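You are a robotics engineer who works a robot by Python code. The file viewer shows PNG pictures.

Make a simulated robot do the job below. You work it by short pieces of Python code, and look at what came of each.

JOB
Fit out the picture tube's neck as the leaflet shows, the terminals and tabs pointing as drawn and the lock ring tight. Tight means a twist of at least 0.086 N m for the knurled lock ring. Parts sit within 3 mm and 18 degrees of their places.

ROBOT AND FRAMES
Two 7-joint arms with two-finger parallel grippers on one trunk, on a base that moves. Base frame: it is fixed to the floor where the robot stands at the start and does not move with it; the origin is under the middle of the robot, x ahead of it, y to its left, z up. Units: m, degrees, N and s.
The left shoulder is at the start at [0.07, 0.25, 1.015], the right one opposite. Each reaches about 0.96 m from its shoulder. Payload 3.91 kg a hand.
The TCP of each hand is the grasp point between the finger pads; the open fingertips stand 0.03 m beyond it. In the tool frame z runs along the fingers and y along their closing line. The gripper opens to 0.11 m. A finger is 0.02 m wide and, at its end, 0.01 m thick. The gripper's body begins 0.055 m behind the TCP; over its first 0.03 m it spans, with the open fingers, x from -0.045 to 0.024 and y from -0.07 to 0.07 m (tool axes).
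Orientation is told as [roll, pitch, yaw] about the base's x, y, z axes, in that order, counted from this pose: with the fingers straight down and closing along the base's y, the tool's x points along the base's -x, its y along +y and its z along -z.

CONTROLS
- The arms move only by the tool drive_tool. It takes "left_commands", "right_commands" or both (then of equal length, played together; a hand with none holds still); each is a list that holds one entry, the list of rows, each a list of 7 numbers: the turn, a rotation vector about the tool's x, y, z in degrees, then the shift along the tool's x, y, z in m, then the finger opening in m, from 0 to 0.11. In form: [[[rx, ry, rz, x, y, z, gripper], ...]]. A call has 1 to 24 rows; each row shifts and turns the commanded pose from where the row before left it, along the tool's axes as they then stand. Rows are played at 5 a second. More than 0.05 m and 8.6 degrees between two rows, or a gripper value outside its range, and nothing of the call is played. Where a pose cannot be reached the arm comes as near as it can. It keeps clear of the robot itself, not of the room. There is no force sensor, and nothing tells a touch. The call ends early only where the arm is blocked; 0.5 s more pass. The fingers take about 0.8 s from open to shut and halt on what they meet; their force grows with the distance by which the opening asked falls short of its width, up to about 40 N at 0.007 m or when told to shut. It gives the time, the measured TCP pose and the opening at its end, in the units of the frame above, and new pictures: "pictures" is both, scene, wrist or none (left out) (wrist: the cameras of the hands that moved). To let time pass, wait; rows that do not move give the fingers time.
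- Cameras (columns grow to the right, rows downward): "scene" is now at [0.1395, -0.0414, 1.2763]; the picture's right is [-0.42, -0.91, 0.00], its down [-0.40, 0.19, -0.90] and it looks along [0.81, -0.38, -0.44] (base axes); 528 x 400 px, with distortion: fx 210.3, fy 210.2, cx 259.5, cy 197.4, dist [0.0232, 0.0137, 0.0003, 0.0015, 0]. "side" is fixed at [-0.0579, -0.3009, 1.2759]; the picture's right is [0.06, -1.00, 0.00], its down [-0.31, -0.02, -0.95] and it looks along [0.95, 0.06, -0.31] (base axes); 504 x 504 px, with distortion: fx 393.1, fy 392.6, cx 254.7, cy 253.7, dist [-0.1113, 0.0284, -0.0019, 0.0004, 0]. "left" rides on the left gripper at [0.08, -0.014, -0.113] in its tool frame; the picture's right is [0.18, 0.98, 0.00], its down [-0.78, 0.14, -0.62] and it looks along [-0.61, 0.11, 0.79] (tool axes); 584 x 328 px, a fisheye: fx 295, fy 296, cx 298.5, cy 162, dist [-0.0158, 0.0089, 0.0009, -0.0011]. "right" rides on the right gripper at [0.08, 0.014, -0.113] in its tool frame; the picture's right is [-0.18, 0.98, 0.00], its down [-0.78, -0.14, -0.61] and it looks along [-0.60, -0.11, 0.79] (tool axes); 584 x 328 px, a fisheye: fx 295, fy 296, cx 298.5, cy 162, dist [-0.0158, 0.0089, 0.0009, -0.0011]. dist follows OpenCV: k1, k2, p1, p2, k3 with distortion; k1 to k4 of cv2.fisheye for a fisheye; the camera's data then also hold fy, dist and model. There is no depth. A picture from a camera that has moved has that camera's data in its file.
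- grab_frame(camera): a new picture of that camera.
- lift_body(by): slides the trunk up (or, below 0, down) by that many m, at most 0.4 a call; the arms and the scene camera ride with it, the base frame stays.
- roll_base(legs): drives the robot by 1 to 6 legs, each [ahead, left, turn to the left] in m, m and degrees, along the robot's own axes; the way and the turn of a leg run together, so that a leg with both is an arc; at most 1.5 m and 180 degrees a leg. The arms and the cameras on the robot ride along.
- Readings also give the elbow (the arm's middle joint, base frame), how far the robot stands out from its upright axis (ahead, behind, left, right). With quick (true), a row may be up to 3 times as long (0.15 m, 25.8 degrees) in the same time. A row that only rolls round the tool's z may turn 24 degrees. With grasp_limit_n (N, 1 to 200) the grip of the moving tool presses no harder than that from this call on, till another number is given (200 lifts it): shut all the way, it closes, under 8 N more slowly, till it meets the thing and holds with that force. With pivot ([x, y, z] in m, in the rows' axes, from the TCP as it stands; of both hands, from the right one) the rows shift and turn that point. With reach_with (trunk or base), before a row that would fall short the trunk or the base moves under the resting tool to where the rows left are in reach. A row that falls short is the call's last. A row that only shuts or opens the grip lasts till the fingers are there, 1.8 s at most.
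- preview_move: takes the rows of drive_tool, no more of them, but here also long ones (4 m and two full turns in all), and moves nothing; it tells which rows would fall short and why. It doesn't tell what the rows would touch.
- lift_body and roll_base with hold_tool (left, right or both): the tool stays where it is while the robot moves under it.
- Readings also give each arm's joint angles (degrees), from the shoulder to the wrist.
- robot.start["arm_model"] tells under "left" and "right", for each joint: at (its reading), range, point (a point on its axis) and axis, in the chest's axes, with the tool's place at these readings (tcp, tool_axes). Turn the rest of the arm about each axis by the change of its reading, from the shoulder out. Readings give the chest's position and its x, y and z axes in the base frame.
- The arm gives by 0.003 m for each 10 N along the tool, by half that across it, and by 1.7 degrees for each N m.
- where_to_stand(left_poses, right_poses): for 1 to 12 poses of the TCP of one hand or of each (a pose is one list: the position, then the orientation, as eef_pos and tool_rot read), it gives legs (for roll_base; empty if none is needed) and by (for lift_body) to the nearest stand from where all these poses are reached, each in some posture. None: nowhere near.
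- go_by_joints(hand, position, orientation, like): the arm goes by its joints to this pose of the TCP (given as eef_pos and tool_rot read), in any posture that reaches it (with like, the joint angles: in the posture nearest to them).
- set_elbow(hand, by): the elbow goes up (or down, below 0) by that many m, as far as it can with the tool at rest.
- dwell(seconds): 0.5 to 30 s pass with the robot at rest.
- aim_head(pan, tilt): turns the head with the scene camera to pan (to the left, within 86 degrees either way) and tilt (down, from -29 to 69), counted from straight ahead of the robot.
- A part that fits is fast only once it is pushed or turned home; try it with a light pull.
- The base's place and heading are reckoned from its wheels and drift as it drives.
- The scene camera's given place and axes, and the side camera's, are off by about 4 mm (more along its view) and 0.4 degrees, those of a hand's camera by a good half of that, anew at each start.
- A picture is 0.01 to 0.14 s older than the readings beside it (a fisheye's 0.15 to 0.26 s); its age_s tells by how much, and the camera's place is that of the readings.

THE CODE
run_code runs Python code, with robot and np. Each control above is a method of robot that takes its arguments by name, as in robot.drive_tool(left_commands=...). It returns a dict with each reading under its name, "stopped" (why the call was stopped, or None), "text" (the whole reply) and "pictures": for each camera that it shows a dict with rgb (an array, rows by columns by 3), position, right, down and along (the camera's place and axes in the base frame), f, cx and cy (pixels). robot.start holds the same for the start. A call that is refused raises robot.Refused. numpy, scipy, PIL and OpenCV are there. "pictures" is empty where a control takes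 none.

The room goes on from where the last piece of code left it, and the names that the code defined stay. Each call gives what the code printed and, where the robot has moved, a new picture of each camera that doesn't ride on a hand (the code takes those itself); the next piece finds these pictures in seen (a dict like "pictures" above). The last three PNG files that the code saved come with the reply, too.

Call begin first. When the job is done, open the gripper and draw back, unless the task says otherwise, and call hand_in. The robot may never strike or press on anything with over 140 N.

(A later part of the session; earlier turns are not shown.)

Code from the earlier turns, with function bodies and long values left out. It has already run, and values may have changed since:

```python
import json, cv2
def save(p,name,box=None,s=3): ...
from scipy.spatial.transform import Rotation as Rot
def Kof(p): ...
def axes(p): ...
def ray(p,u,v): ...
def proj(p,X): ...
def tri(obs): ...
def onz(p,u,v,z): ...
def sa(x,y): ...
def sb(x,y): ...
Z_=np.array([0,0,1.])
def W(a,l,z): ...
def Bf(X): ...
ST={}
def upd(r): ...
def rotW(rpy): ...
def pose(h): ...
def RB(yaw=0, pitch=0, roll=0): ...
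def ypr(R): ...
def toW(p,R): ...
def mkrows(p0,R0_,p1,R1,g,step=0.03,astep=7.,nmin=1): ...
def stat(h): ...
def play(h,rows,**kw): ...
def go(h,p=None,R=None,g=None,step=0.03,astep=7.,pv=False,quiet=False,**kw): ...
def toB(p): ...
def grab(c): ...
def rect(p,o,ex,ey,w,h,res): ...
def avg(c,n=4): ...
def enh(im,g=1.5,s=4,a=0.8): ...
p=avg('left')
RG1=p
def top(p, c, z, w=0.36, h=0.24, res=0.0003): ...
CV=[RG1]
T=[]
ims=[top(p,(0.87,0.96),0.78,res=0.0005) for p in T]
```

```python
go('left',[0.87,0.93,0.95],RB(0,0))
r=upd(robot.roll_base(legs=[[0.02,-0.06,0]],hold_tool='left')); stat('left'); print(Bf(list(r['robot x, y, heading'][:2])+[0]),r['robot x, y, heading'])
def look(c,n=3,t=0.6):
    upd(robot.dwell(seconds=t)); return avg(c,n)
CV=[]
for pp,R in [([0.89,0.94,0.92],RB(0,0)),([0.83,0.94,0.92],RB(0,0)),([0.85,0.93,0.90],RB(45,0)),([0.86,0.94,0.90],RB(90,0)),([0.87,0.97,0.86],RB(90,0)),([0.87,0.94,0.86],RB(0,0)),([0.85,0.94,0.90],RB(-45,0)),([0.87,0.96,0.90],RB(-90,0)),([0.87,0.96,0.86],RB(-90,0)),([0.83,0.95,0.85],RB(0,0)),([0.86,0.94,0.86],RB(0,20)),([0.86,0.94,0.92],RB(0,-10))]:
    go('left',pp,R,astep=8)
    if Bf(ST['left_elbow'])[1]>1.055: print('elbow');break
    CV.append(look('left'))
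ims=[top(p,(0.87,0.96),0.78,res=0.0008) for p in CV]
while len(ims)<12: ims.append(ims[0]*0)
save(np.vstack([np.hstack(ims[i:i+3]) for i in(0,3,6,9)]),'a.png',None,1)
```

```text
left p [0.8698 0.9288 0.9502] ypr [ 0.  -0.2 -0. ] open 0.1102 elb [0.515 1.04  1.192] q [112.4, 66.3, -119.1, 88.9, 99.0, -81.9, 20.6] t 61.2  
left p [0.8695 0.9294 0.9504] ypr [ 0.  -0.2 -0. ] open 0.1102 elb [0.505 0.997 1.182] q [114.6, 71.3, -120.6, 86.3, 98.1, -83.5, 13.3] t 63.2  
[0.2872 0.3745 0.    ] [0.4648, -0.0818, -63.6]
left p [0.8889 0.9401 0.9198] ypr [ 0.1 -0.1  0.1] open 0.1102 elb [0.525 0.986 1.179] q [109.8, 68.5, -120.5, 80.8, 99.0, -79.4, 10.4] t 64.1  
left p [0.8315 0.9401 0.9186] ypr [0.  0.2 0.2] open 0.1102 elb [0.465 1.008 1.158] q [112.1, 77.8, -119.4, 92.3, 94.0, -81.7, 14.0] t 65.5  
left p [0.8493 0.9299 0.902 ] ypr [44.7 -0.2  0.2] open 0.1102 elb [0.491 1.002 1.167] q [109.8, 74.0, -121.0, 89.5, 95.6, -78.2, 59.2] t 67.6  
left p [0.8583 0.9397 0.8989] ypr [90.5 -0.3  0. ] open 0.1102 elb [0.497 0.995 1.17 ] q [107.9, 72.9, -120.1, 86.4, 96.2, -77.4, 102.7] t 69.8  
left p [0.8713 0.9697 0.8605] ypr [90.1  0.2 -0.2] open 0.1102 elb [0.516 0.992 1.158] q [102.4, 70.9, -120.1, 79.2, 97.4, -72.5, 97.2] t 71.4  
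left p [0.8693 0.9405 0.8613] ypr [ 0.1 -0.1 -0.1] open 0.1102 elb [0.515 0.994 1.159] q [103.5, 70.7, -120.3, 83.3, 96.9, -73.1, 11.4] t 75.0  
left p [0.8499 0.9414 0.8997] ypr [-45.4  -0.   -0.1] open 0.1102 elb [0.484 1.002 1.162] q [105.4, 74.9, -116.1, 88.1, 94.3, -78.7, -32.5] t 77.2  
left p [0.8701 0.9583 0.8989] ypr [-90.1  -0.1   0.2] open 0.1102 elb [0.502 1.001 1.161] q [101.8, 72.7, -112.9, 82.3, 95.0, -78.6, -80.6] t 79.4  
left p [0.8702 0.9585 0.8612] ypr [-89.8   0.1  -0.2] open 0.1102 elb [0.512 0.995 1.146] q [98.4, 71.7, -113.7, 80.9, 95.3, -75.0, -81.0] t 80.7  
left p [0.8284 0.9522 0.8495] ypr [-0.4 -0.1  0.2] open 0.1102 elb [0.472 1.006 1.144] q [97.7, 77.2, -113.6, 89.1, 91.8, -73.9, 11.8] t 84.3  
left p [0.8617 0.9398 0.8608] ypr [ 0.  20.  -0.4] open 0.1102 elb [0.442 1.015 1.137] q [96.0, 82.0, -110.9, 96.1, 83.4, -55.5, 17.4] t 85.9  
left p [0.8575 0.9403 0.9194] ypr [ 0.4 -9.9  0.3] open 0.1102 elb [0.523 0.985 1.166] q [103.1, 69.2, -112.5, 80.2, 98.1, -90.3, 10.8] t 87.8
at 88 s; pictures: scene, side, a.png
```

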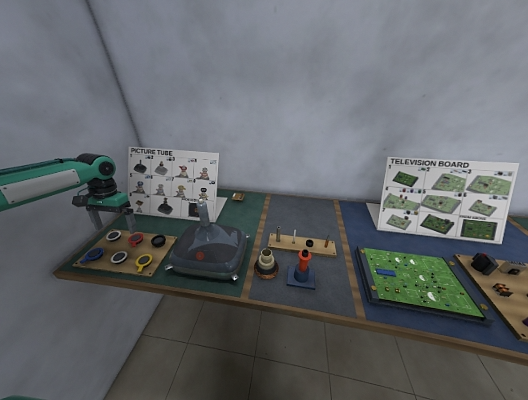

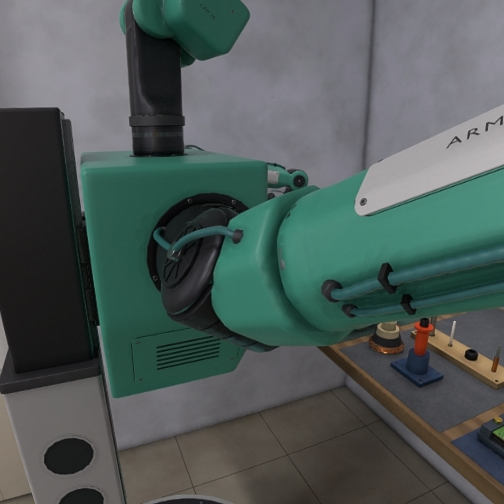

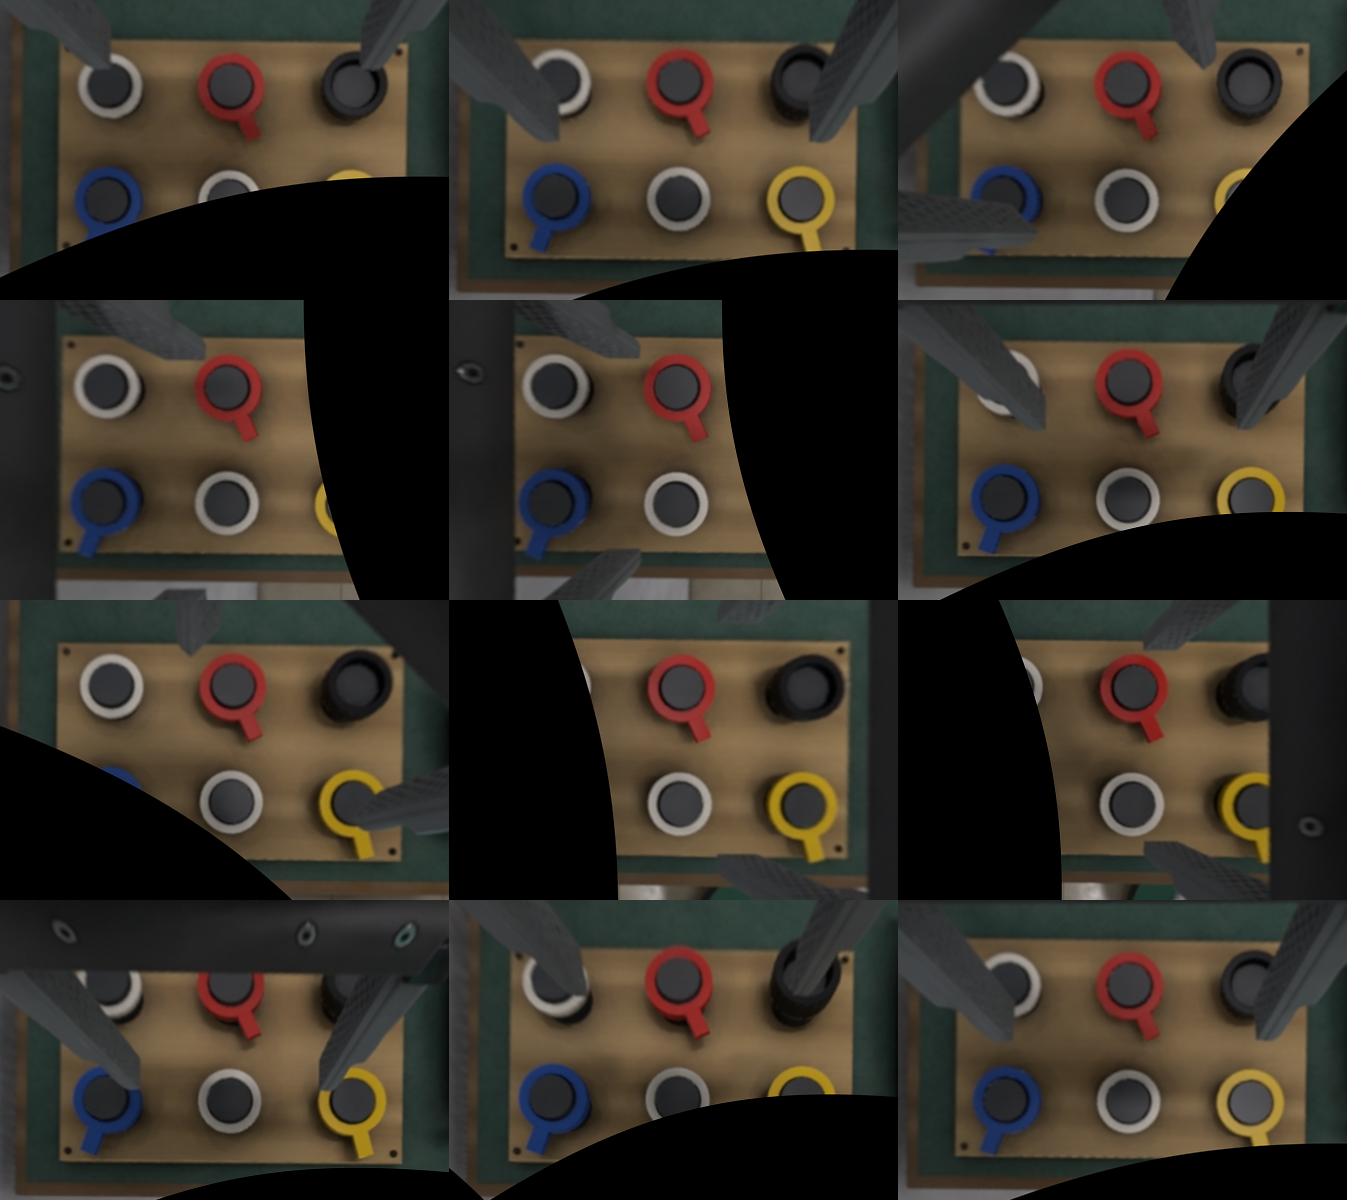

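```python
from scipy.optimize import least_squares
from scipy.ndimage import map_coordinates, gaussian_filter1d
CAL={'left':np.zeros(6),'right':np.zeros(6),'scene':np.zeros(6)}
def cal(p,c=None,extra=None):
    if p.get('caled') and c is None: return p
    c=CAL[p['cam']] if c is None else c
    if extra is not None: c=c+extra
    M=axes(p); q=dict(p); q['position']=p['position']+M@c[:3]
    M2=M@Rot.from_rotvec(c[3:]).as_matrix(); q['right'],q['down'],q['along']=M2.T; q['caled']=True; return q
def samp(p,uv):
    im=p['rgb'].astype(float); sh=uv.shape[:-1]; u=uv.reshape(-1,2)
    return np.stack([map_coordinates(im[...,k],[u[:,1],u[:,0]],order=1,mode='nearest') for k in range(3)],-1).reshape(sh+(3,))
def selfmask(p):
    # rough mask of own gripper from median of views
    return SM[p['cam']]
def cylsil(p,c,R,t,th,inner=False):
    n=np.stack([np.cos(th),np.sin(th),0*th],1); P=np.array(c)+R*n
    facing=((p['position']-P)*n).sum(1)>0
    if inner: facing=~facing
    P[:,2]-=t*facing
    return P,n
def edges(p,P,n,rng=0.003,N=41,feat=None,sign=0):
    s=np.linspace(-rng,rng,N); Q=P[:,None]+s[None,:,None]*n[:,None]
    uv=proj(p,Q.reshape(-1,3)).reshape(len(P),N,2); v=samp(p,uv)
    if feat is None: g=np.linalg.norm(gaussian_filter1d(v,1.5,axis=1,order=1),axis=2)
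    else:
        g=gaussian_filter1d(feat(v),1.5,axis=1,order=1); g=g*sign if sign else abs(g)
    k=g[:,2:-2].argmax(1)+2; i=np.arange(len(P))
    a,b,c=g[i,k-1],g[i,k],g[i,k+1]; d=np.clip(0.5*(a-c)/np.minimum(a-2*b+c,-1e-9),-1,1)
    off=s[k]+d*(s[1]-s[0]); U=proj(p,P+off[:,None]*n)
    H_,W_=p['rgb'].shape[:2]
    ok=(k>2)&(k<N-3)&(uv[...,0].min(1)>1)&(uv[...,0].max(1)<W_-2)&(uv[...,1].min(1)>1)&(uv[...,1].max(1)<H_-2)
    return U,ok,b,v
SM={}
m=np.zeros((328,584),np.uint8)
cv2.fillPoly(m,[(np.array([(470,210),(510,215),(510,310),(440,450),(1010,520),(960,370),(990,295),(1040,300),(1105,385),(1190,530),(1250,670),(1300,820),(130,820),(190,520),(240,420),(285,395),(375,275)])/2.5).astype(np.int32)],1); SM['left']=m
def free(p,U):
    U=np.clip(U.round().astype(int),0,[583,327]); return SM[p['cam']][U[:,1],U[:,0]]==0
RINGS={'w1':[0.921,1.051,0.782,0.0255],'red':[0.921,0.955,0.783,0.027],'blue':[0.83,1.054,0.783,0.027],'w2':[0.829,0.956,0.782,0.0255],'yel':[0.829,0.858,0.783,0.027]}
FE={'w1':lambda v:v[...,2],'w2':lambda v:v[...,2],'red':lambda v:v[...,0]-1.5*v[...,1],'blue':lambda v:v[...,2]-v[...,0],'yel':lambda v:v[...,0]+v[...,1]-2*v[...,2]}
SCR=np.array([[0.95,1.082,0.765],[0.95,0.824,0.765],[0.794,1.085,0.765],[0.794,0.826,0.765]])
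th=np.radians(np.arange(0,360,7.5)); TK=0.003; ex=np.zeros((len(CV),6))
def blob(p,X,rng=0.007):
    im=rect(p,[X[0]+rng,X[1]+rng,X[2]],[0,-1,0],[-1,0,0],2*rng,2*rng,0.0002).astype(np.float32)[...,0]
    g=cv2.GaussianBlur(im,(0,0),14)-cv2.GaussianBlur(im,(0,0),7); g[:12]=0;g[-12:]=0;g[:,:12]=0;g[:,-12:]=0
    i,j=np.unravel_index(g.argmax(),g.shape)
    return proj(p,[X[0]+rng-(i+.5)*0.0002,X[1]+rng-(j+.5)*0.0002,X[2]])[0],g.max()
names=list(RINGS)
for it in range(3):
    OB=[];OS=[]
    for i,p0 in enumerate(CV):
        p=cal(p0,CAL['left'],ex[i])
        for j,nm in enumerate(names):
            c=RINGS[nm]; P,n=cylsil(p,c[:3],c[3],TK,th)
            U,ok,b,v=edges(p,P,n,[0.005,0.0025,0.002][it],feat=FE[nm],sign=-1); ok&=free(p,U)&(b>0.4*np.percentile(b,80))
            if ok.sum()>12: OB.append((i,j,th[ok],U[ok]))
        for j,X in enumerate(SCR):
            u=proj(p,X)
            if 6<u[0,0]<578 and 6<u[0,1]<320 and free(p,u)[0]:
                U,s=blob(p,X)
                if s>5: OS.append((i,j,U))
    def res(x):
        c=x[:6];rr=x[6:26].reshape(5,4);sc=x[26:38].reshape(4,3);e=x[38:].reshape(-1,6)
        ps=[cal(p,c,e[i]) for i,p in enumerate(CV)];out=[]
        for i,j,t,U in OB:
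            P,n=cylsil(ps[i],rr[j,:3],rr[j,3],TK,t); u=proj(ps[i],P); tg=proj(ps[i],P+1e-4*np.cross(Z_,n))-u; tg/=np.linalg.norm(tg,axis=1)[:,None]
            out.append(((U-u)*np.stack([tg[:,1],-tg[:,0]],1)).sum(1)/1.0)
        for i,j,U in OS: out.append((U-proj(ps[i],sc[j])[0])/0.4)
        out+= [c[:3]/0.003,c[3:]/0.005,(e[:,:3]/0.0004).ravel(),(e[:,3:]/0.002).ravel()]
        return np.concatenate(out)
    x0=np.concatenate([CAL['left'],np.array([RINGS[k] for k in names]).ravel(),SCR.ravel(),ex.ravel()])
    so=least_squares(res,x0,loss='soft_l1',x_scale=0.001,max_nfev=8);x=so.x
    CAL['left']=x[:6];RINGS={k:x[6+4*j:10+4*j] for j,k in enumerate(names)};SCR=x[26:38].reshape(4,3);ex=x[38:].reshape(-1,6)
    print(len(OB),len(OS),np.median(abs(so.fun)),'cal mm',x[:3]*1e3,'deg',np.degrees(x[3:6]))
print(RINGS,SCR);print(np.hstack([ex[:,:3]*1e3,np.degrees(ex[:,3:])]).round(2))
print(np.sqrt(np.diag(np.linalg.inv(so.jac.T@so.jac)))[:14]*1e3)
```

```text
50 13 0.17990135900175402 cal mm [ 0.5115 -0.8912 -0.6147] deg [0.0163 0.0196 0.0016]
51 13 0.1877007676424755 cal mm [ 0.5698 -0.983  -0.6094] deg [0.0444 0.0345 0.0071]
51 16 0.19472973326745965 cal mm [ 0.0278 -0.931   1.1419] deg [ 0.038   0.2098 -0.1548]
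{'w1': array([0.9189, 1.0507, 0.7838, 0.0245]), 'red': array([0.9181, 0.9552, 0.7844, 0.026 ]), 'blue': array([0.8284, 1.0516, 0.7843, 0.0262]), 'w2': array([0.8278, 0.956 , 0.7842, 0.0246]), 'yel': array([0.8269, 0.861 , 0.786 , 0.0258])} [[0.9524 1.0795 0.7578]
 [0.9499 0.8295 0.766 ]
 [0.7915 1.0732 0.7785]
 [0.7963 0.8256 0.7598]]
[[-0.04  0.2  -0.23 -0.05  0.02 -0.  ]
 [-0.11 -0.57  0.03  0.12  0.04 -0.04]
 [ 0.28  0.1  -0.13 -0.04  0.07  0.06]
 [-0.06  0.07 -0.15  0.01 -0.04  0.03]
 [-0.14 -0.21  0.19  0.    0.04 -0.05]
 [ 0.44 -0.58 -0.01  0.11 -0.01  0.06]
 [-0.01  0.49 -0.53 -0.05  0.04 -0.07]
 [-0.21  0.26  0.47 -0.18 -0.06  0.05]
 [ 0.12 -0.34 -0.11  0.13  0.03 -0.  ]
 [-0.14  0.73 -0.25 -0.04 -0.08 -0.05]
 [-0.09 -0.16  0.66  0.04 -0.07 -0.08]
 [ 0.13  0.03  0.4  -0.03  0.04  0.06]]
[0.5952 1.181  1.547  1.7845 3.3211 3.8252 0.6462 0.7674 1.8284 0.1681 0.4172 0.3937 1.7978 0.1614]
at 88 s; pictures: none, as the robot has not moved
```

```python
SCR=np.array([[0.961,1.098,0.763],[0.958,0.815,0.763],[0.796,1.10,0.763],[0.793,0.817,0.763]]);CAL['left']=np.zeros(6);ex*=0
for it in range(3):
    OB=[];OS=[]
    for i,p0 in enumerate(CV):
        p=cal(p0,CAL['left'],ex[i])
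        for j,nm in enumerate(names):
            c=RINGS[nm]; P,n=cylsil(p,c[:3],c[3],TK,th)
            U,ok,b,v=edges(p,P,n,[0.003,0.0025,0.002][it],feat=FE[nm],sign=-1); ok&=free(p,U)&(b>0.4*np.percentile(b,80))
            if ok.sum()>12: OB.append((i,j,th[ok],U[ok]))
        for j,X in enumerate(SCR):
            u=proj(p,X)
            if 6<u[0,0]<578 and 6<u[0,1]<320 and free(p,u)[0]:
                U,s=blob(p,X)
                if s>5: OS.append((i,j,U))
    x0=np.concatenate([CAL['left'],np.array([RINGS[k] for k in names]).ravel(),SCR.ravel(),ex.ravel()])
    so=least_squares(res,x0,loss='soft_l1',x_scale=0.001,max_nfev=12);x=so.x
    CAL['left']=x[:6];RINGS={k:x[6+4*j:10+4*j] for j,k in enumerate(names)};SCR=x[26:38].reshape(4,3);ex=x[38:].reshape(-1,6)
    print(len(OB),len(OS),np.median(abs(so.fun)),'cal mm',x[:3]*1e3,'deg',np.degrees(x[3:6]))
print(RINGS,SCR)
print([(i,j,(U-proj(cal(CV[i],CAL['left'],ex[i]),SCR[j])[0]).round(1).tolist()) for i,j,U in OS])
print(np.sqrt(np.diag(np.linalg.inv(so.jac.T@so.jac)))[:14]*1e3)
save(CV[10],'a.png',(100,0,520,200),3.5)
```

```text
52 13 0.18443095694517625 cal mm [ 0.452  -0.9018  0.1251] deg [ 0.0607  0.0583 -0.0133]
51 12 0.1796559215453845 cal mm [ 0.2203 -0.7704  1.2573] deg [ 0.1053  0.1692 -0.1757]
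51 12 0.18165945144730097 cal mm [ 0.2988 -0.7884  1.2476] deg [ 0.1006  0.1563 -0.1945]
{'w1': array([0.9191, 1.0509, 0.7834, 0.0245]), 'red': array([0.9182, 0.9552, 0.784 , 0.026 ]), 'blue': array([0.8284, 1.0517, 0.7839, 0.0262]), 'w2': array([0.8278, 0.956 , 0.7839, 0.0246]), 'yel': array([0.8269, 0.8609, 0.7856, 0.0258])} [[0.9566 1.0929 0.7678]
 [0.9541 0.8177 0.769 ]
 [0.7914 1.0939 0.7686]
 [0.7897 0.8198 0.7701]]
[(1, 2, [0.1, 0.1]), (2, 1, [0.1, -0.1]), (3, 0, [0.0, -0.0]), (5, 2, [-0.0, -0.1]), (6, 0, [0.0, 0.0]), (6, 3, [0.3, -0.0]), (7, 1, [0.1, 0.1]), (7, 3, [-0.1, 0.0]), (9, 2, [0.0, -0.1]), (9, 3, [-0.1, -0.1]), (10, 2, [0.0, 0.1]), (11, 2, [-0.1, 0.1])]
[0.5601 1.1718 1.5471 1.7732 3.1851 3.8185 0.6379 0.7825 1.8503 0.1702 0.416  0.3913 1.8174 0.1641]
at 88 s; pictures: a.png
```

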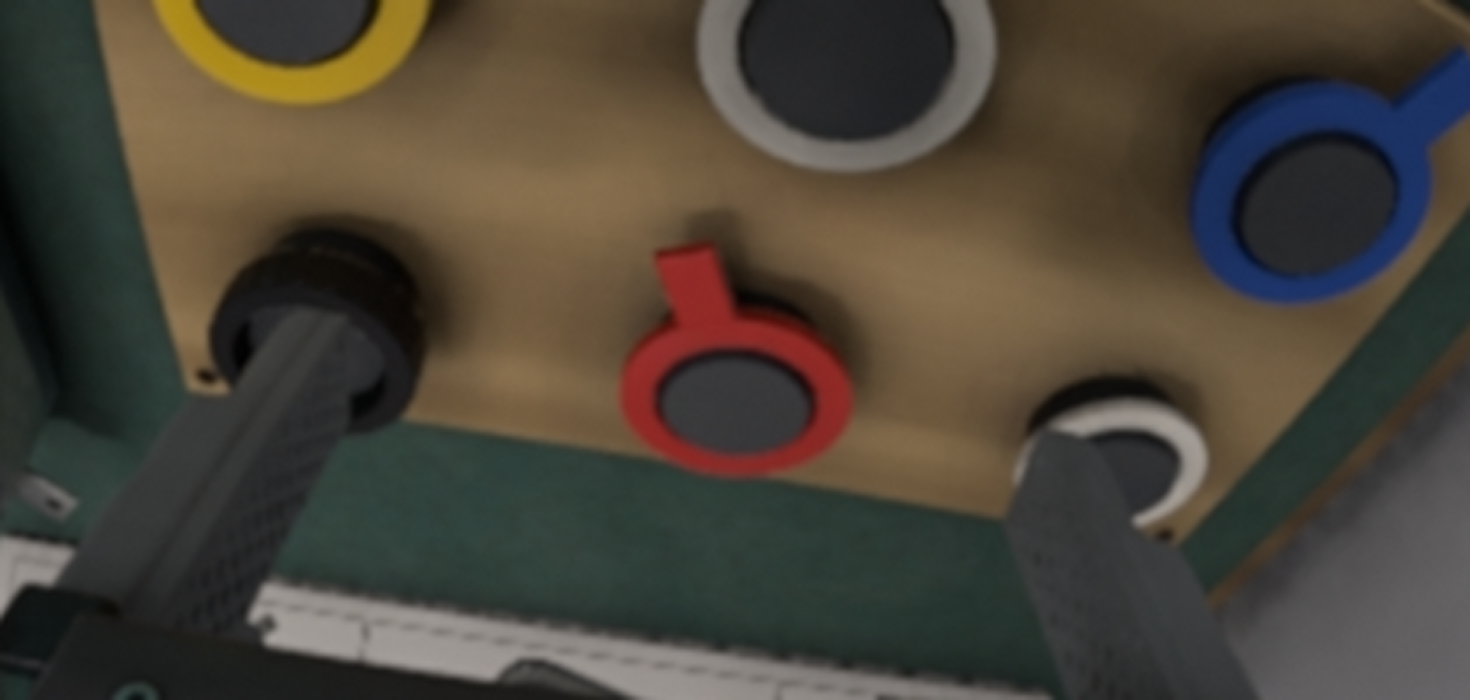

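```python
go('left',[0.87,0.92,1.09],RB(0,0))
go('left',[0.90,0.645,1.09],RB(0,0))
N1=look('left'); save(N1,'a.png',None,2.5)
go('left',[0.89,0.445,1.09],RB(0,0))
go('left',[0.89,0.445,0.96],RB(0,0))
Y1=look('left'); save(Y1,'b.png',None,2.5)
```

```text
left p [0.8708 0.9209 1.0931] ypr [-0.  -0.1 -0.1] open 0.1102 elb [0.512 0.988 1.203] q [117.3, 69.3, -104.6, 82.5, 97.9, -102.1, 13.8] t 90.1  
left p [0.902  0.6418 1.0866] ypr [ 0.  -0.1 -0. ] open 0.1102 elb [0.632 0.895 1.254] q [115.5, 46.8, -104.4, 93.9, 107.3, -93.3, 46.4] t 93.2  
left p [0.8885 0.4479 1.0901] ypr [ 0.  -0.1 -0. ] open 0.1102 elb [0.706 0.772 1.276] q [113.0, 25.7, -100.3, 90.8, 110.5, -89.8, 64.2] t 96.3  
left p [0.8886 0.4445 0.9591] ypr [-0.   0.3  0.3] open 0.1102 elb [0.724 0.773 1.221] q [104.4, 25.5, -107.0, 94.7, 101.7, -78.5, 67.1] t 97.9
at 98 s; pictures: scene, side, a.png, b.png
```

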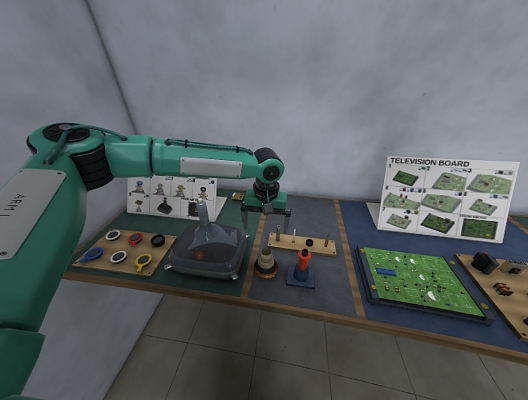

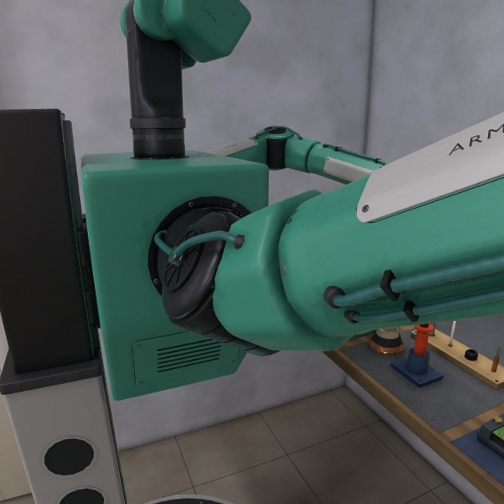

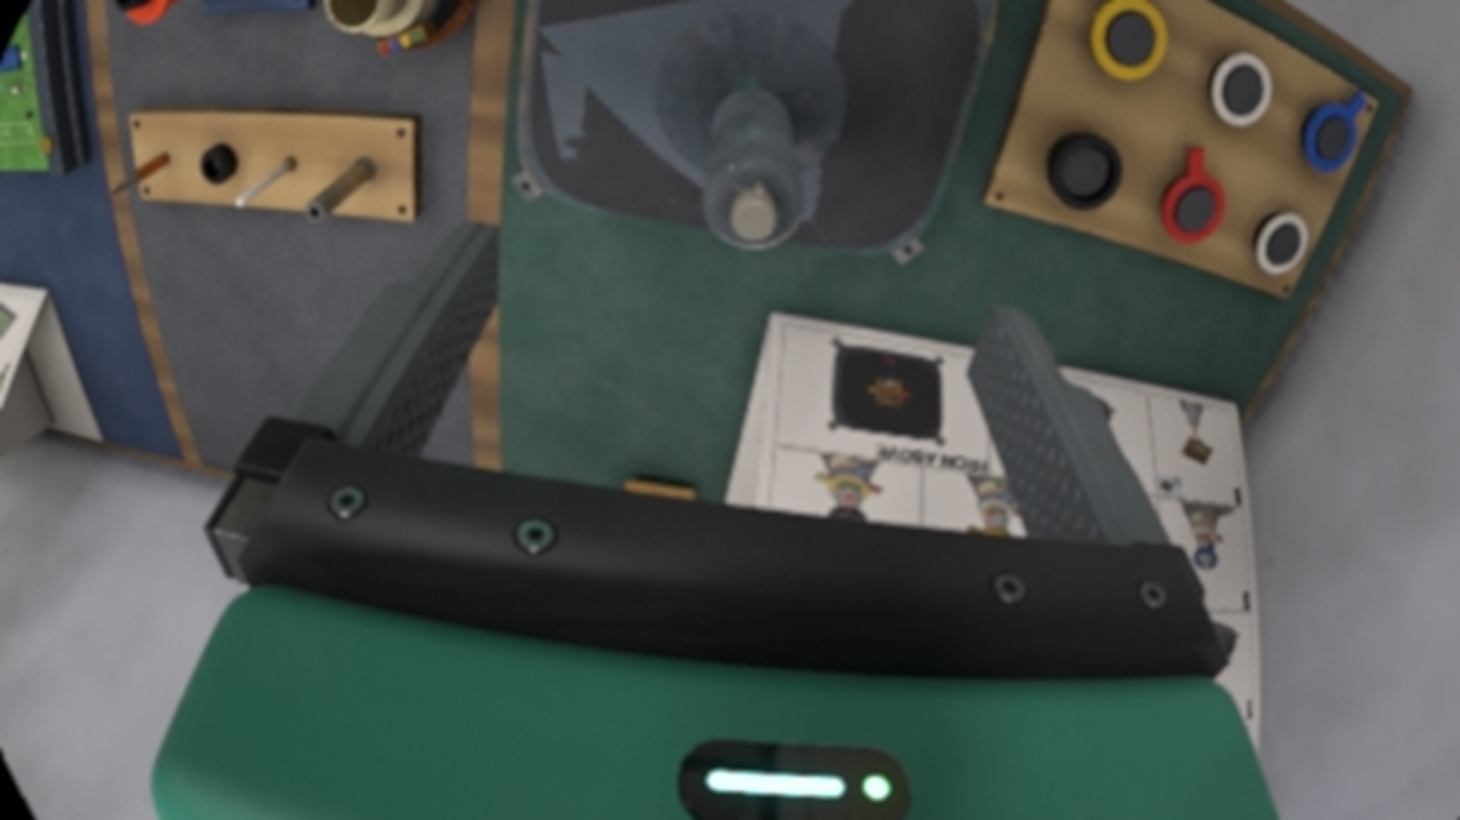

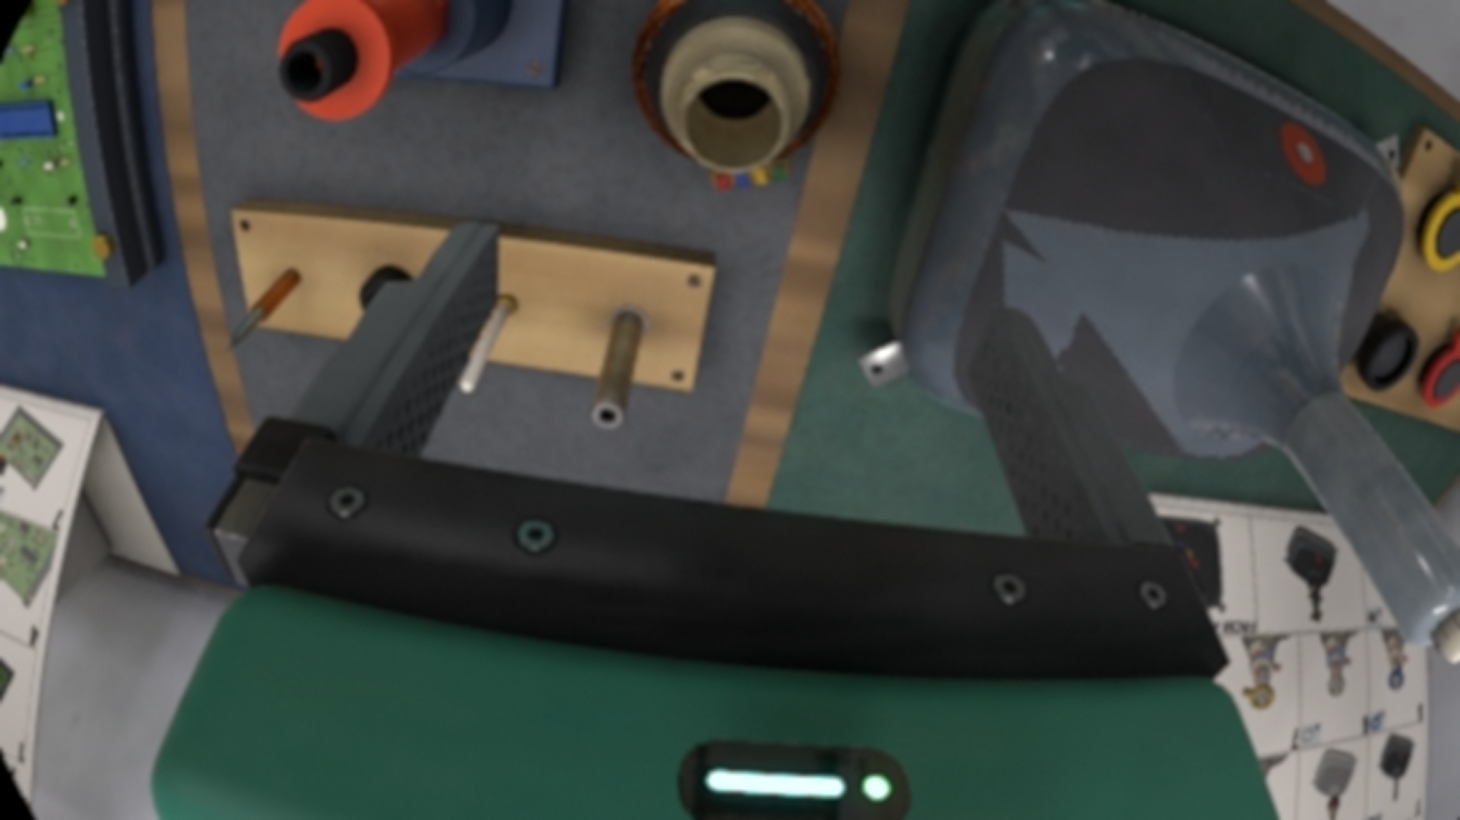

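```python
YV=[Y1]
for pp,R in [([0.86,0.445,0.94],RB(0,0)),([0.885,0.47,0.95],RB(-90,0)),([0.905,0.445,0.93],RB(-179,0)),([0.93,0.445,0.92],RB(-179,0))]:
    go('left',pp,R,astep=8); YV.append(look('left'))
def crop(p,X,hw=70,s=5,g=1.3,hh=None):
    p=cal(p);u=proj(p,X)[0]; hh=hh or hw
    M=np.array([[1/s,0,u[0]-hw],[0,1/s,u[1]-hh]]); im=cv2.warpAffine(p['rgb'],M,(int(2*hw*s),int(2*hh*s)),flags=cv2.INTER_CUBIC|cv2.WARP_INVERSE_MAP)
    return enh(im,g,s*1.2,0.7)
save(np.vstack([np.hstack([crop(p,[0.888,0.445,0.81],80,4) for p in YV[i:i+2]]) for i in(1,3)]),'a.png',None,1)
```

```text
left p [0.8613 0.4451 0.9381] ypr [-0.1 -0.1 -0.3] open 0.1102 elb [0.72  0.782 1.212] q [103.2, 27.1, -107.5, 100.2, 99.8, -76.6, 71.0] t 99.3  
left p [0.8852 0.47   0.952 ] ypr [-90.2  -0.3   0. ] open 0.1102 elb [0.716 0.797 1.194] q [100.8, 29.6, -103.1, 97.0, 98.2, -81.5, -23.6] t 102.7  
left p [0.9042 0.4441 0.9299] ypr [-179.3   -0.3    0.2] open 0.1102 elb [0.733 0.773 1.167] q [96.0, 25.7, -100.1, 91.5, 95.0, -82.1, -113.4] t 106.1  
left p [0.9296 0.4439 0.9201] ypr [-179.1    0.4    0.2] open 0.1102 elb [0.739 0.758 1.164] q [95.5, 23.7, -101.0, 85.5, 96.1, -81.6, -117.3] t 107.4
at 108 s; pictures: scene, side, a.png
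```

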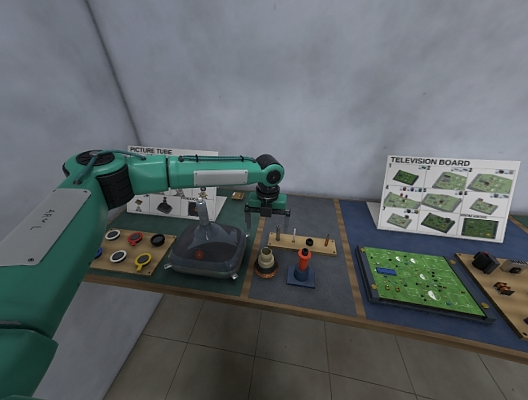

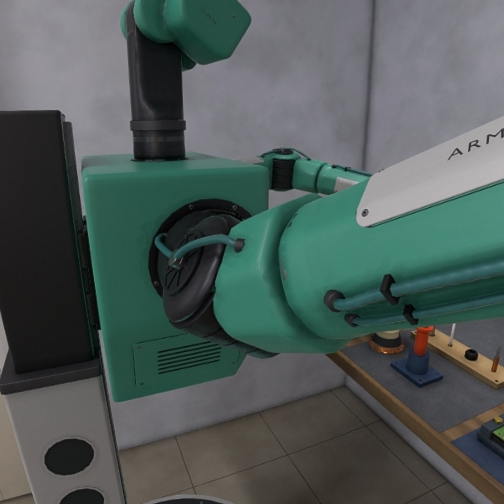

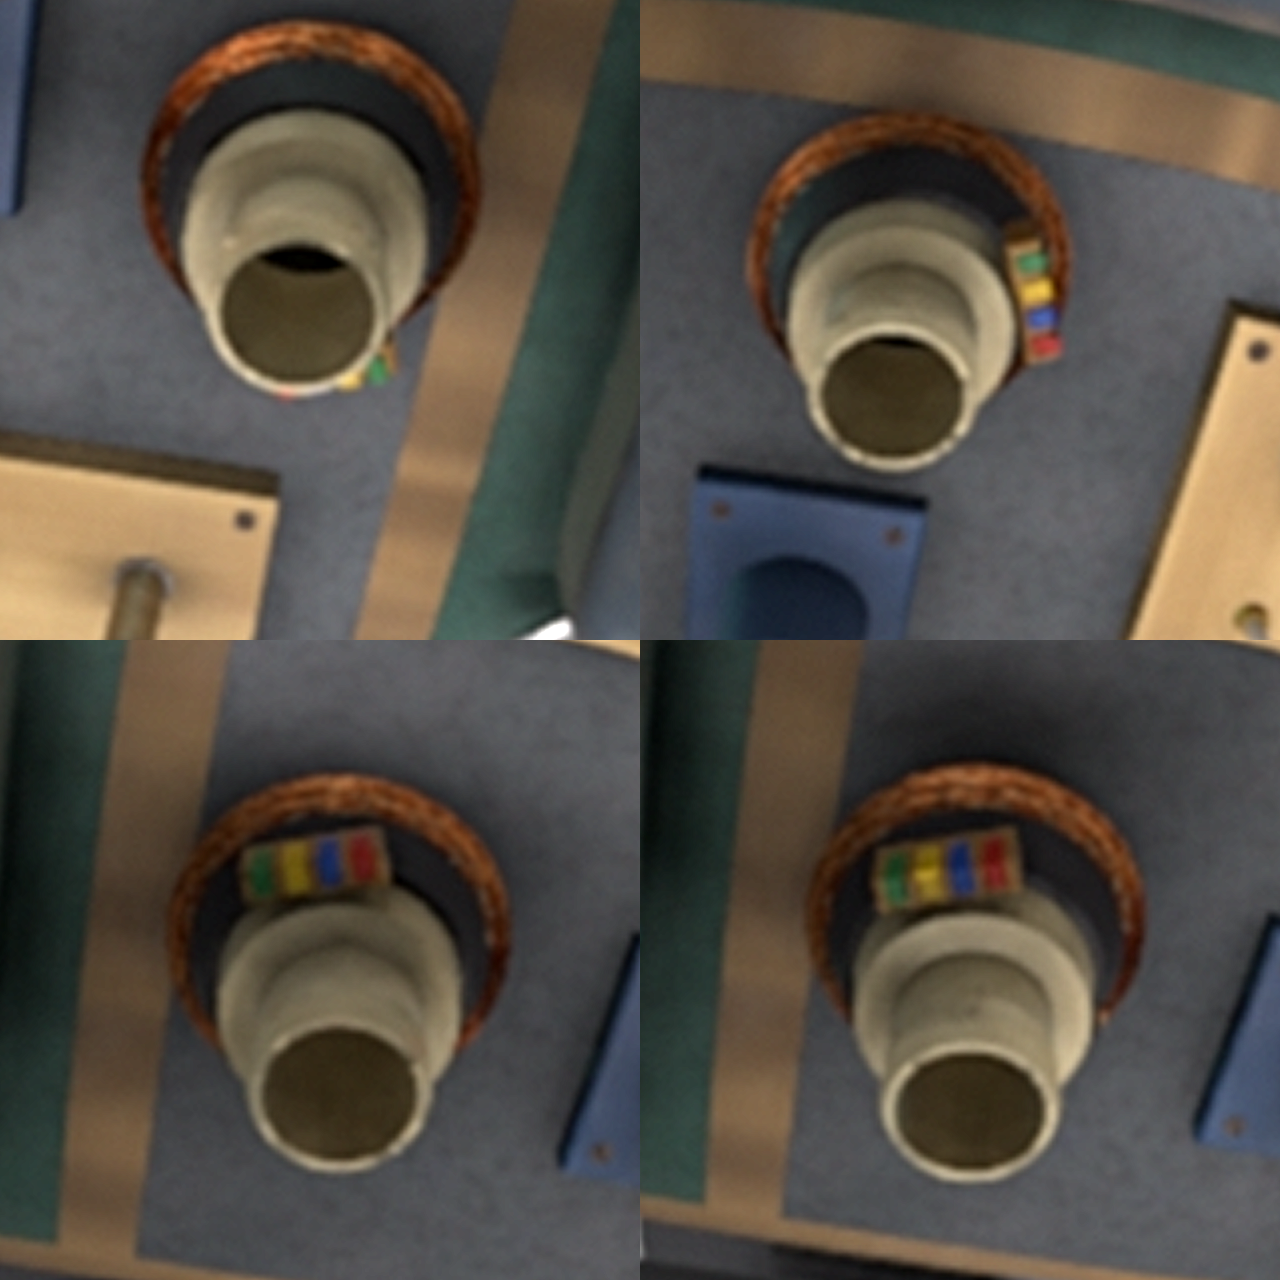

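```python
lum=lambda v:v.mean(-1)
def fitcirc(ps,c,R,feat=lum,sign=0,rngs=(0.004,0.002,0.0015),fixz=False,fixR=False,thf=None,t=0,mask=True,verbose=True):
    c=np.array(c,float);ps=[cal(p) for p in ps]
    for rng in rngs:
        ob=[]
        for p in ps:
            tt=th if thf is None else thf(p,c)
            P,n=cylsil(p,c,R,t,tt);U,ok,b,v=edges(p,P,n,rng,feat=feat,sign=sign);ok&=(b>0.3*np.percentile(b,80))
            if mask: ok&=free(p,U)
            ob.append((p,tt[ok],U[ok]))
        def f(x,sep=False):
            cc=np.array([x[0],x[1],c[2] if fixz else x[2]]);RR=R if fixR else x[3];out=[]
            for p,tt,U in ob:
                if len(tt)==0: out.append(np.zeros(0));continue
                P,n=cylsil(p,cc,RR,t,tt);u=proj(p,P);tg=proj(p,P+1e-4*np.cross(Z_,n))-u;tg/=np.linalg.norm(tg,axis=1)[:,None]
                out.append(((U-u)*np.stack([tg[:,1],-tg[:,0]],1)).sum(1))
            return out if sep else np.concatenate(out)
        so=least_squares(f,np.append(c,R),loss='cauchy',f_scale=0.5,x_scale=0.001);x=so.x
        c=np.array([x[0],x[1],c[2] if fixz else x[2]]);R=R if fixR else x[3]
    if verbose: print('circle',c,'R',round(R,4),[(len(o),round(float(np.median(abs(o))),2)) for o in f(x,True) if len(o)])
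    return c,R
def uncrop(p,X,x,y,hw=70,s=5,hh=None):
    p=cal(p);u=proj(p,X)[0];hh=hh or hw;return (p,u[0]-hw+x/s,u[1]-hh+y/s)
X=[0.888,0.445,0.81]
c0,_=tri([uncrop(YV[1],X,298,315,80,4),uncrop(YV[2],X,252,398,80,4),uncrop(YV[3],X,339,455,80,4),uncrop(YV[4],X,330,470,80,4)]);print(c0,_)
YC,YRi=fitcirc(YV,c0,0.0155,sign=1,rngs=(0.002,0.0015))
g_,_=tri([uncrop(YV[2],X,390,262,80,4),uncrop(YV[3],X,263,238,80,4),uncrop(YV[4],X,254,236,80,4),uncrop(YV[1],X,378,370,80,4)]);print(g_,_)
r_,_=tri([uncrop(YV[2],X,406,346,80,4),uncrop(YV[3],X,364,222,80,4),uncrop(YV[4],X,354,226,80,4)]);print(r_,_)
m_=(g_+r_)/2-YC;print(np.degrees(np.arctan2(m_[1],m_[0])),np.degrees(np.arctan2((g_-r_)[1],(g_-r_)[0]))-90,np.hypot(*m_[:2]))
fitcirc(YV,[YC[0],YC[1],0.762],0.042,feat=lambda v:v[...,0]-v[...,2],sign=-1)
go('left',[0.91,0.445,1.09],RB(-179,0))
NV=[N1]
for pp,R in [([0.915,0.64,1.07],RB(-179,0)),([0.905,0.65,1.06],RB(-90,0)),([0.895,0.64,1.05],RB(0,0)),([0.905,0.63,1.06],RB(85,0))]:
    go('left',pp,R,astep=8); NV.append(look('left'))
XN=[0.905,0.642,1.0]
save(np.vstack([np.hstack([crop(p,XN,45,7) for p in NV[i:i+2]]) for i in(1,3)]),'a.png',None,1)
```

```text
[0.874  0.4388 0.8425] [0.0008, 0.0009, 0.0008, 0.001]
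circle [0.8742 0.4383 0.8422] R 0.0149 [(48, 0.21), (48, 0.61), (48, 0.6), (48, 0.19), (41, 1.2)]
[0.9016 0.4607 0.8034] [0.0008, 0.0007, 0.0013, 0.0005]
[0.9097 0.4409 0.8063] [0.0003, 0.0009, 0.001]
21.622352278504138 22.220903779495316 0.03383747703534004
circle [0.8742 0.4383 0.7639] R 0.0435 [(28, 0.31), (31, 0.85), (38, 0.46), (35, 0.31), (29, 0.97)]
left p [0.9103 0.4445 1.0897] ypr [-179.1   -0.1   -0.4] open 0.1102 elb [0.721 0.762 1.247] q [107.5, 24.3, -93.3, 86.0, 105.2, -95.2, -116.3] t 109.9  
left p [0.9134 0.6429 1.0723] ypr [-178.6   -0.3    0.1] open 0.1102 elb [0.642 0.894 1.22 ] q [107.8, 46.9, -96.1, 92.3, 102.3, -96.0, -132.3] t 111.9  
left p [0.9066 0.6489 1.0587] ypr [-90.1  -0.   -0.3] open 0.1102 elb [0.633 0.903 1.226] q [109.9, 48.0, -100.9, 94.3, 103.4, -93.0, -43.9] t 115.3  
left p [0.8949 0.6397 1.0479] ypr [ 0.4 -0.2 -0.2] open 0.1102 elb [0.628 0.901 1.245] q [114.2, 47.6, -107.8, 97.0, 106.1, -88.5, 48.1] t 118.7  
left p [0.9049 0.6303 1.0621] ypr [84.8  0.2 -0.4] open 0.1102 elb [0.626 0.886 1.275] q [119.9, 44.2, -114.8, 95.1, 110.1, -85.0, 131.2] t 122.0
at 123 s; pictures: scene, side, a.png
```

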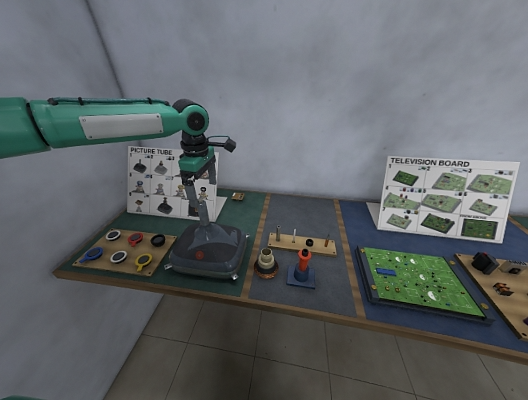

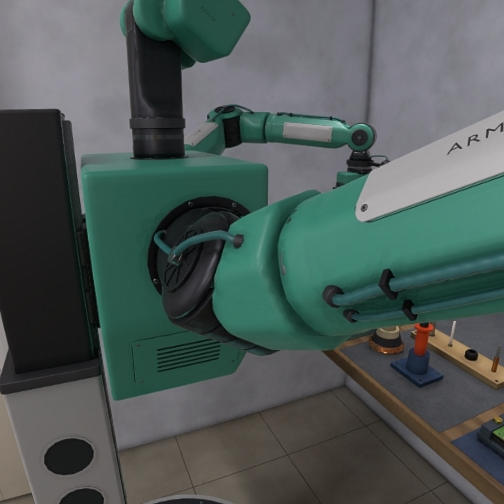

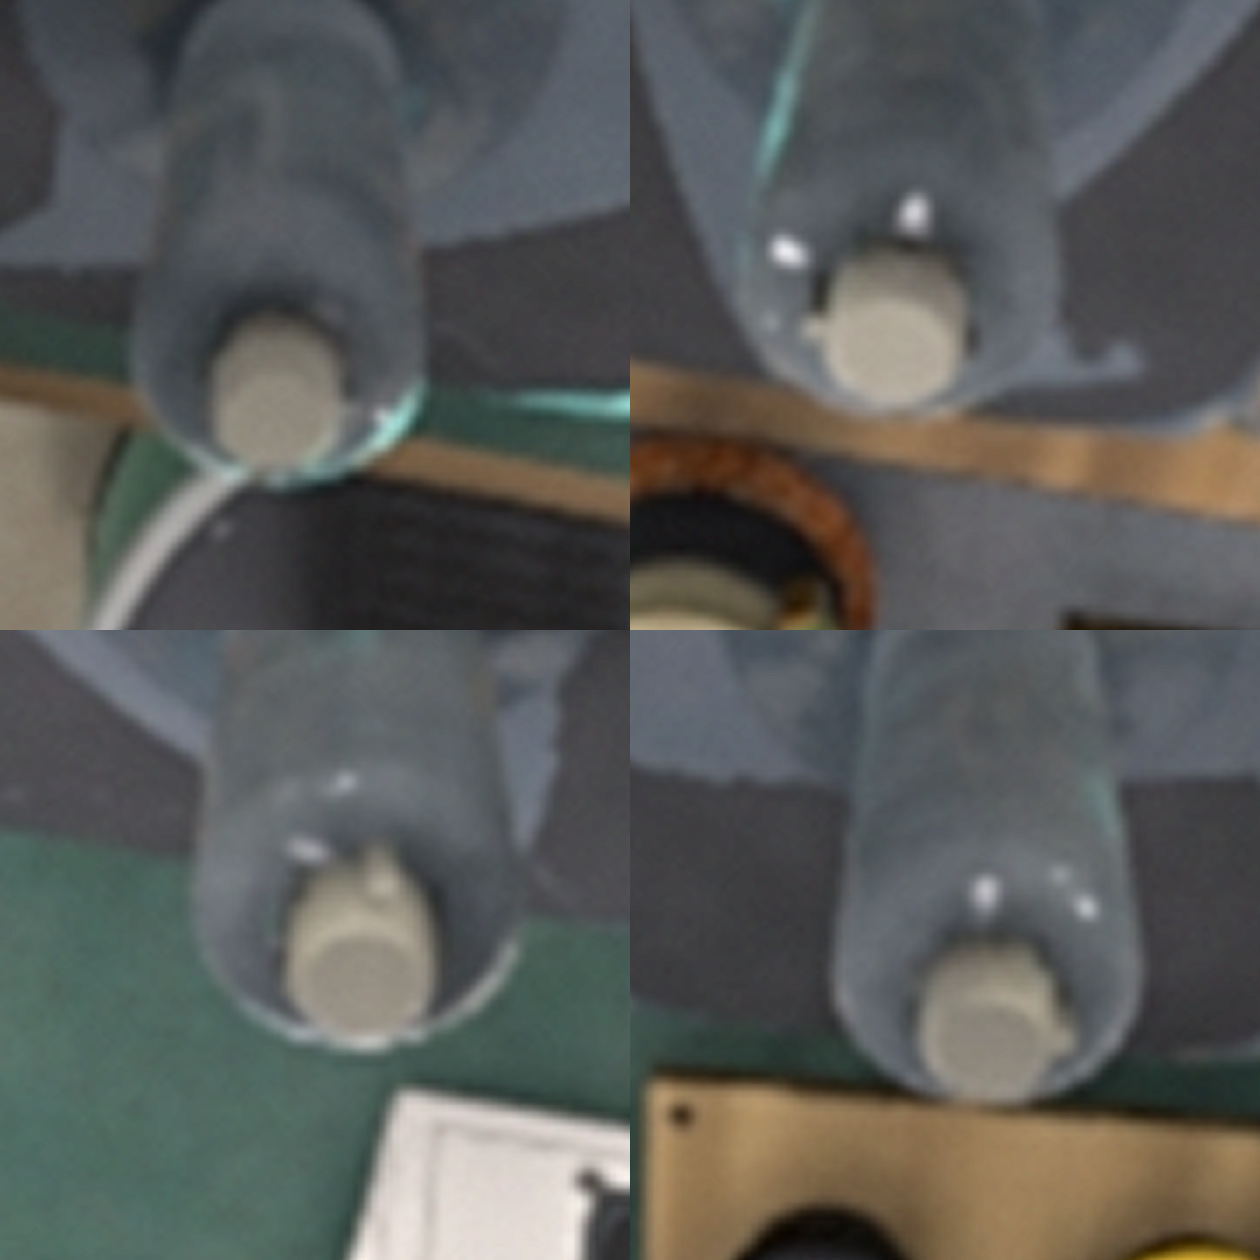

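```python
c0,_=tri([uncrop(NV[1],XN,274,420,45,7),uncrop(NV[2],XN,893-630,352,45,7),uncrop(NV[3],XN,360,985-630,45,7),uncrop(NV[4],XN,986-630,1050-630,45,7)]);print(c0,_)
NT=c0
# tube heading from the four ears / anode
p=cal(N1);print('ears',onz(p,526/2.5,184/2.5,0.78),onz(p,906/2.5,250/2.5,0.78))
print('ear tri',tri([(cal(N1),526/2.5,184/2.5),(cal(Y1),878/2.5,368/2.5)]))
go('left',[0.90,0.66,1.13],RB(0,0),astep=8)
go('left',[0.87,0.90,1.13],RB(0,0))
CAMT={'left':np.array([0.08,-0.014,-0.113]),'right':np.array([0.08,0.014,-0.113])}
def Rz(d):return Rot.from_euler('z',d,degrees=True).as_matrix()
def RH(yaw,down=0,spin=0):
    # tool pointing horizontally at heading yaw, tilted down by 'down'; spin 0: camera below, 180: camera above
    return RB(yaw,90-down)@Rz(spin)
for sp in(90,-90,180):
    R=RH(50,0,sp); print(sp,'cam offset',R@CAMT['right'])
    go('right',[0.75,0.40,1.1],R,pv=True,astep=8.5)
```

```text
[0.9004 0.6449 1.0139] [0.0002, 0.0002, 0.0001, 0.0005]
ears [0.9958 0.5243 0.78  ] [0.9989 0.7655 0.78  ]
ear tri (array([0.9909, 0.5272, 0.7919]), [0.0001, 0.0001])
left p [0.9   0.66  1.128] ypr [ 0.1 -0.1 -0.2] open 0.1102 elb [0.616 0.898 1.273] q [119.7, 47.5, -105.1, 91.6, 109.9, -96.4, 43.6] t 125.1  
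left p [0.8693 0.8992 1.1322] ypr [ 0.1 -0.2 -0.1] open 0.1102 elb [0.518 0.981 1.224] q [122.0, 67.0, -105.7, 82.9, 100.6, -105.2, 16.6] t 127.9  
90 cam offset [-0.1339 -0.0351  0.014 ]
15 every row is in reach
-90 cam offset [-0.0114 -0.138  -0.014 ]
18 right hand would fall short: row 11, 12, 13, 14, 15, 16, 17 (row 11: joint 4 at its end (1 is at the shoulder); short by 0.025 m and 9.0 degrees; another posture of the arm reaches the last pose; with reach_with the robot looks for a place from which the rows are in reach)
180 cam offset [-0.0619 -0.0956  0.08  ]
18 every row is in reach
at 128 s; pictures: scene, side
```

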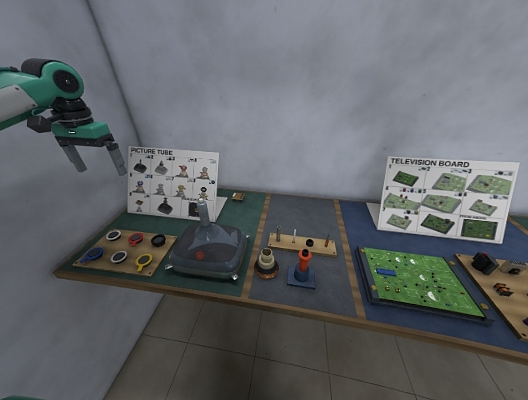

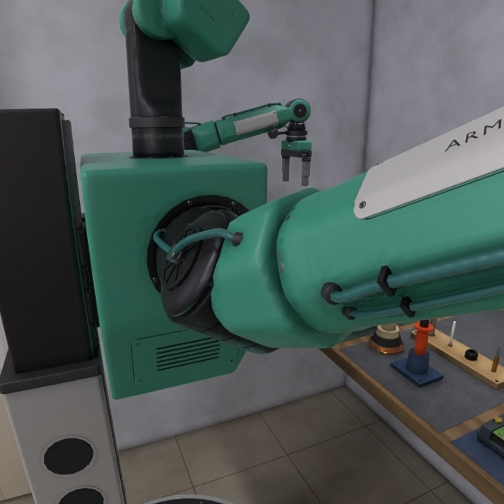

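```python
go('right',[0.75,0.40,1.1],RH(55,0,90),astep=8)
go('right',[0.825,0.55,0.99],RH(57,0,90))
S1=look('right'); save(np.ascontiguousarray(np.rot90(S1['rgb'],-1)),'a.png',None,2)
```

```text
right p [0.7506 0.401  1.1017] ypr [-35.2  -0.2  90.2] open 0.1101 elb [ 0.634 -0.085  0.937] q [53.4, 33.2, -59.1, 138.8, -164.5, 45.3, -40.1] t 132.7  
right p [0.824  0.5503 0.9911] ypr [-33.2  -0.   90. ] open 0.1101 elb [0.589 0.095 0.807] q [34.2, 5.9, -54.6, 110.5, -164.9, 33.5, -71.9] t 134.7
at 135 s; pictures: scene, side, a.png
```

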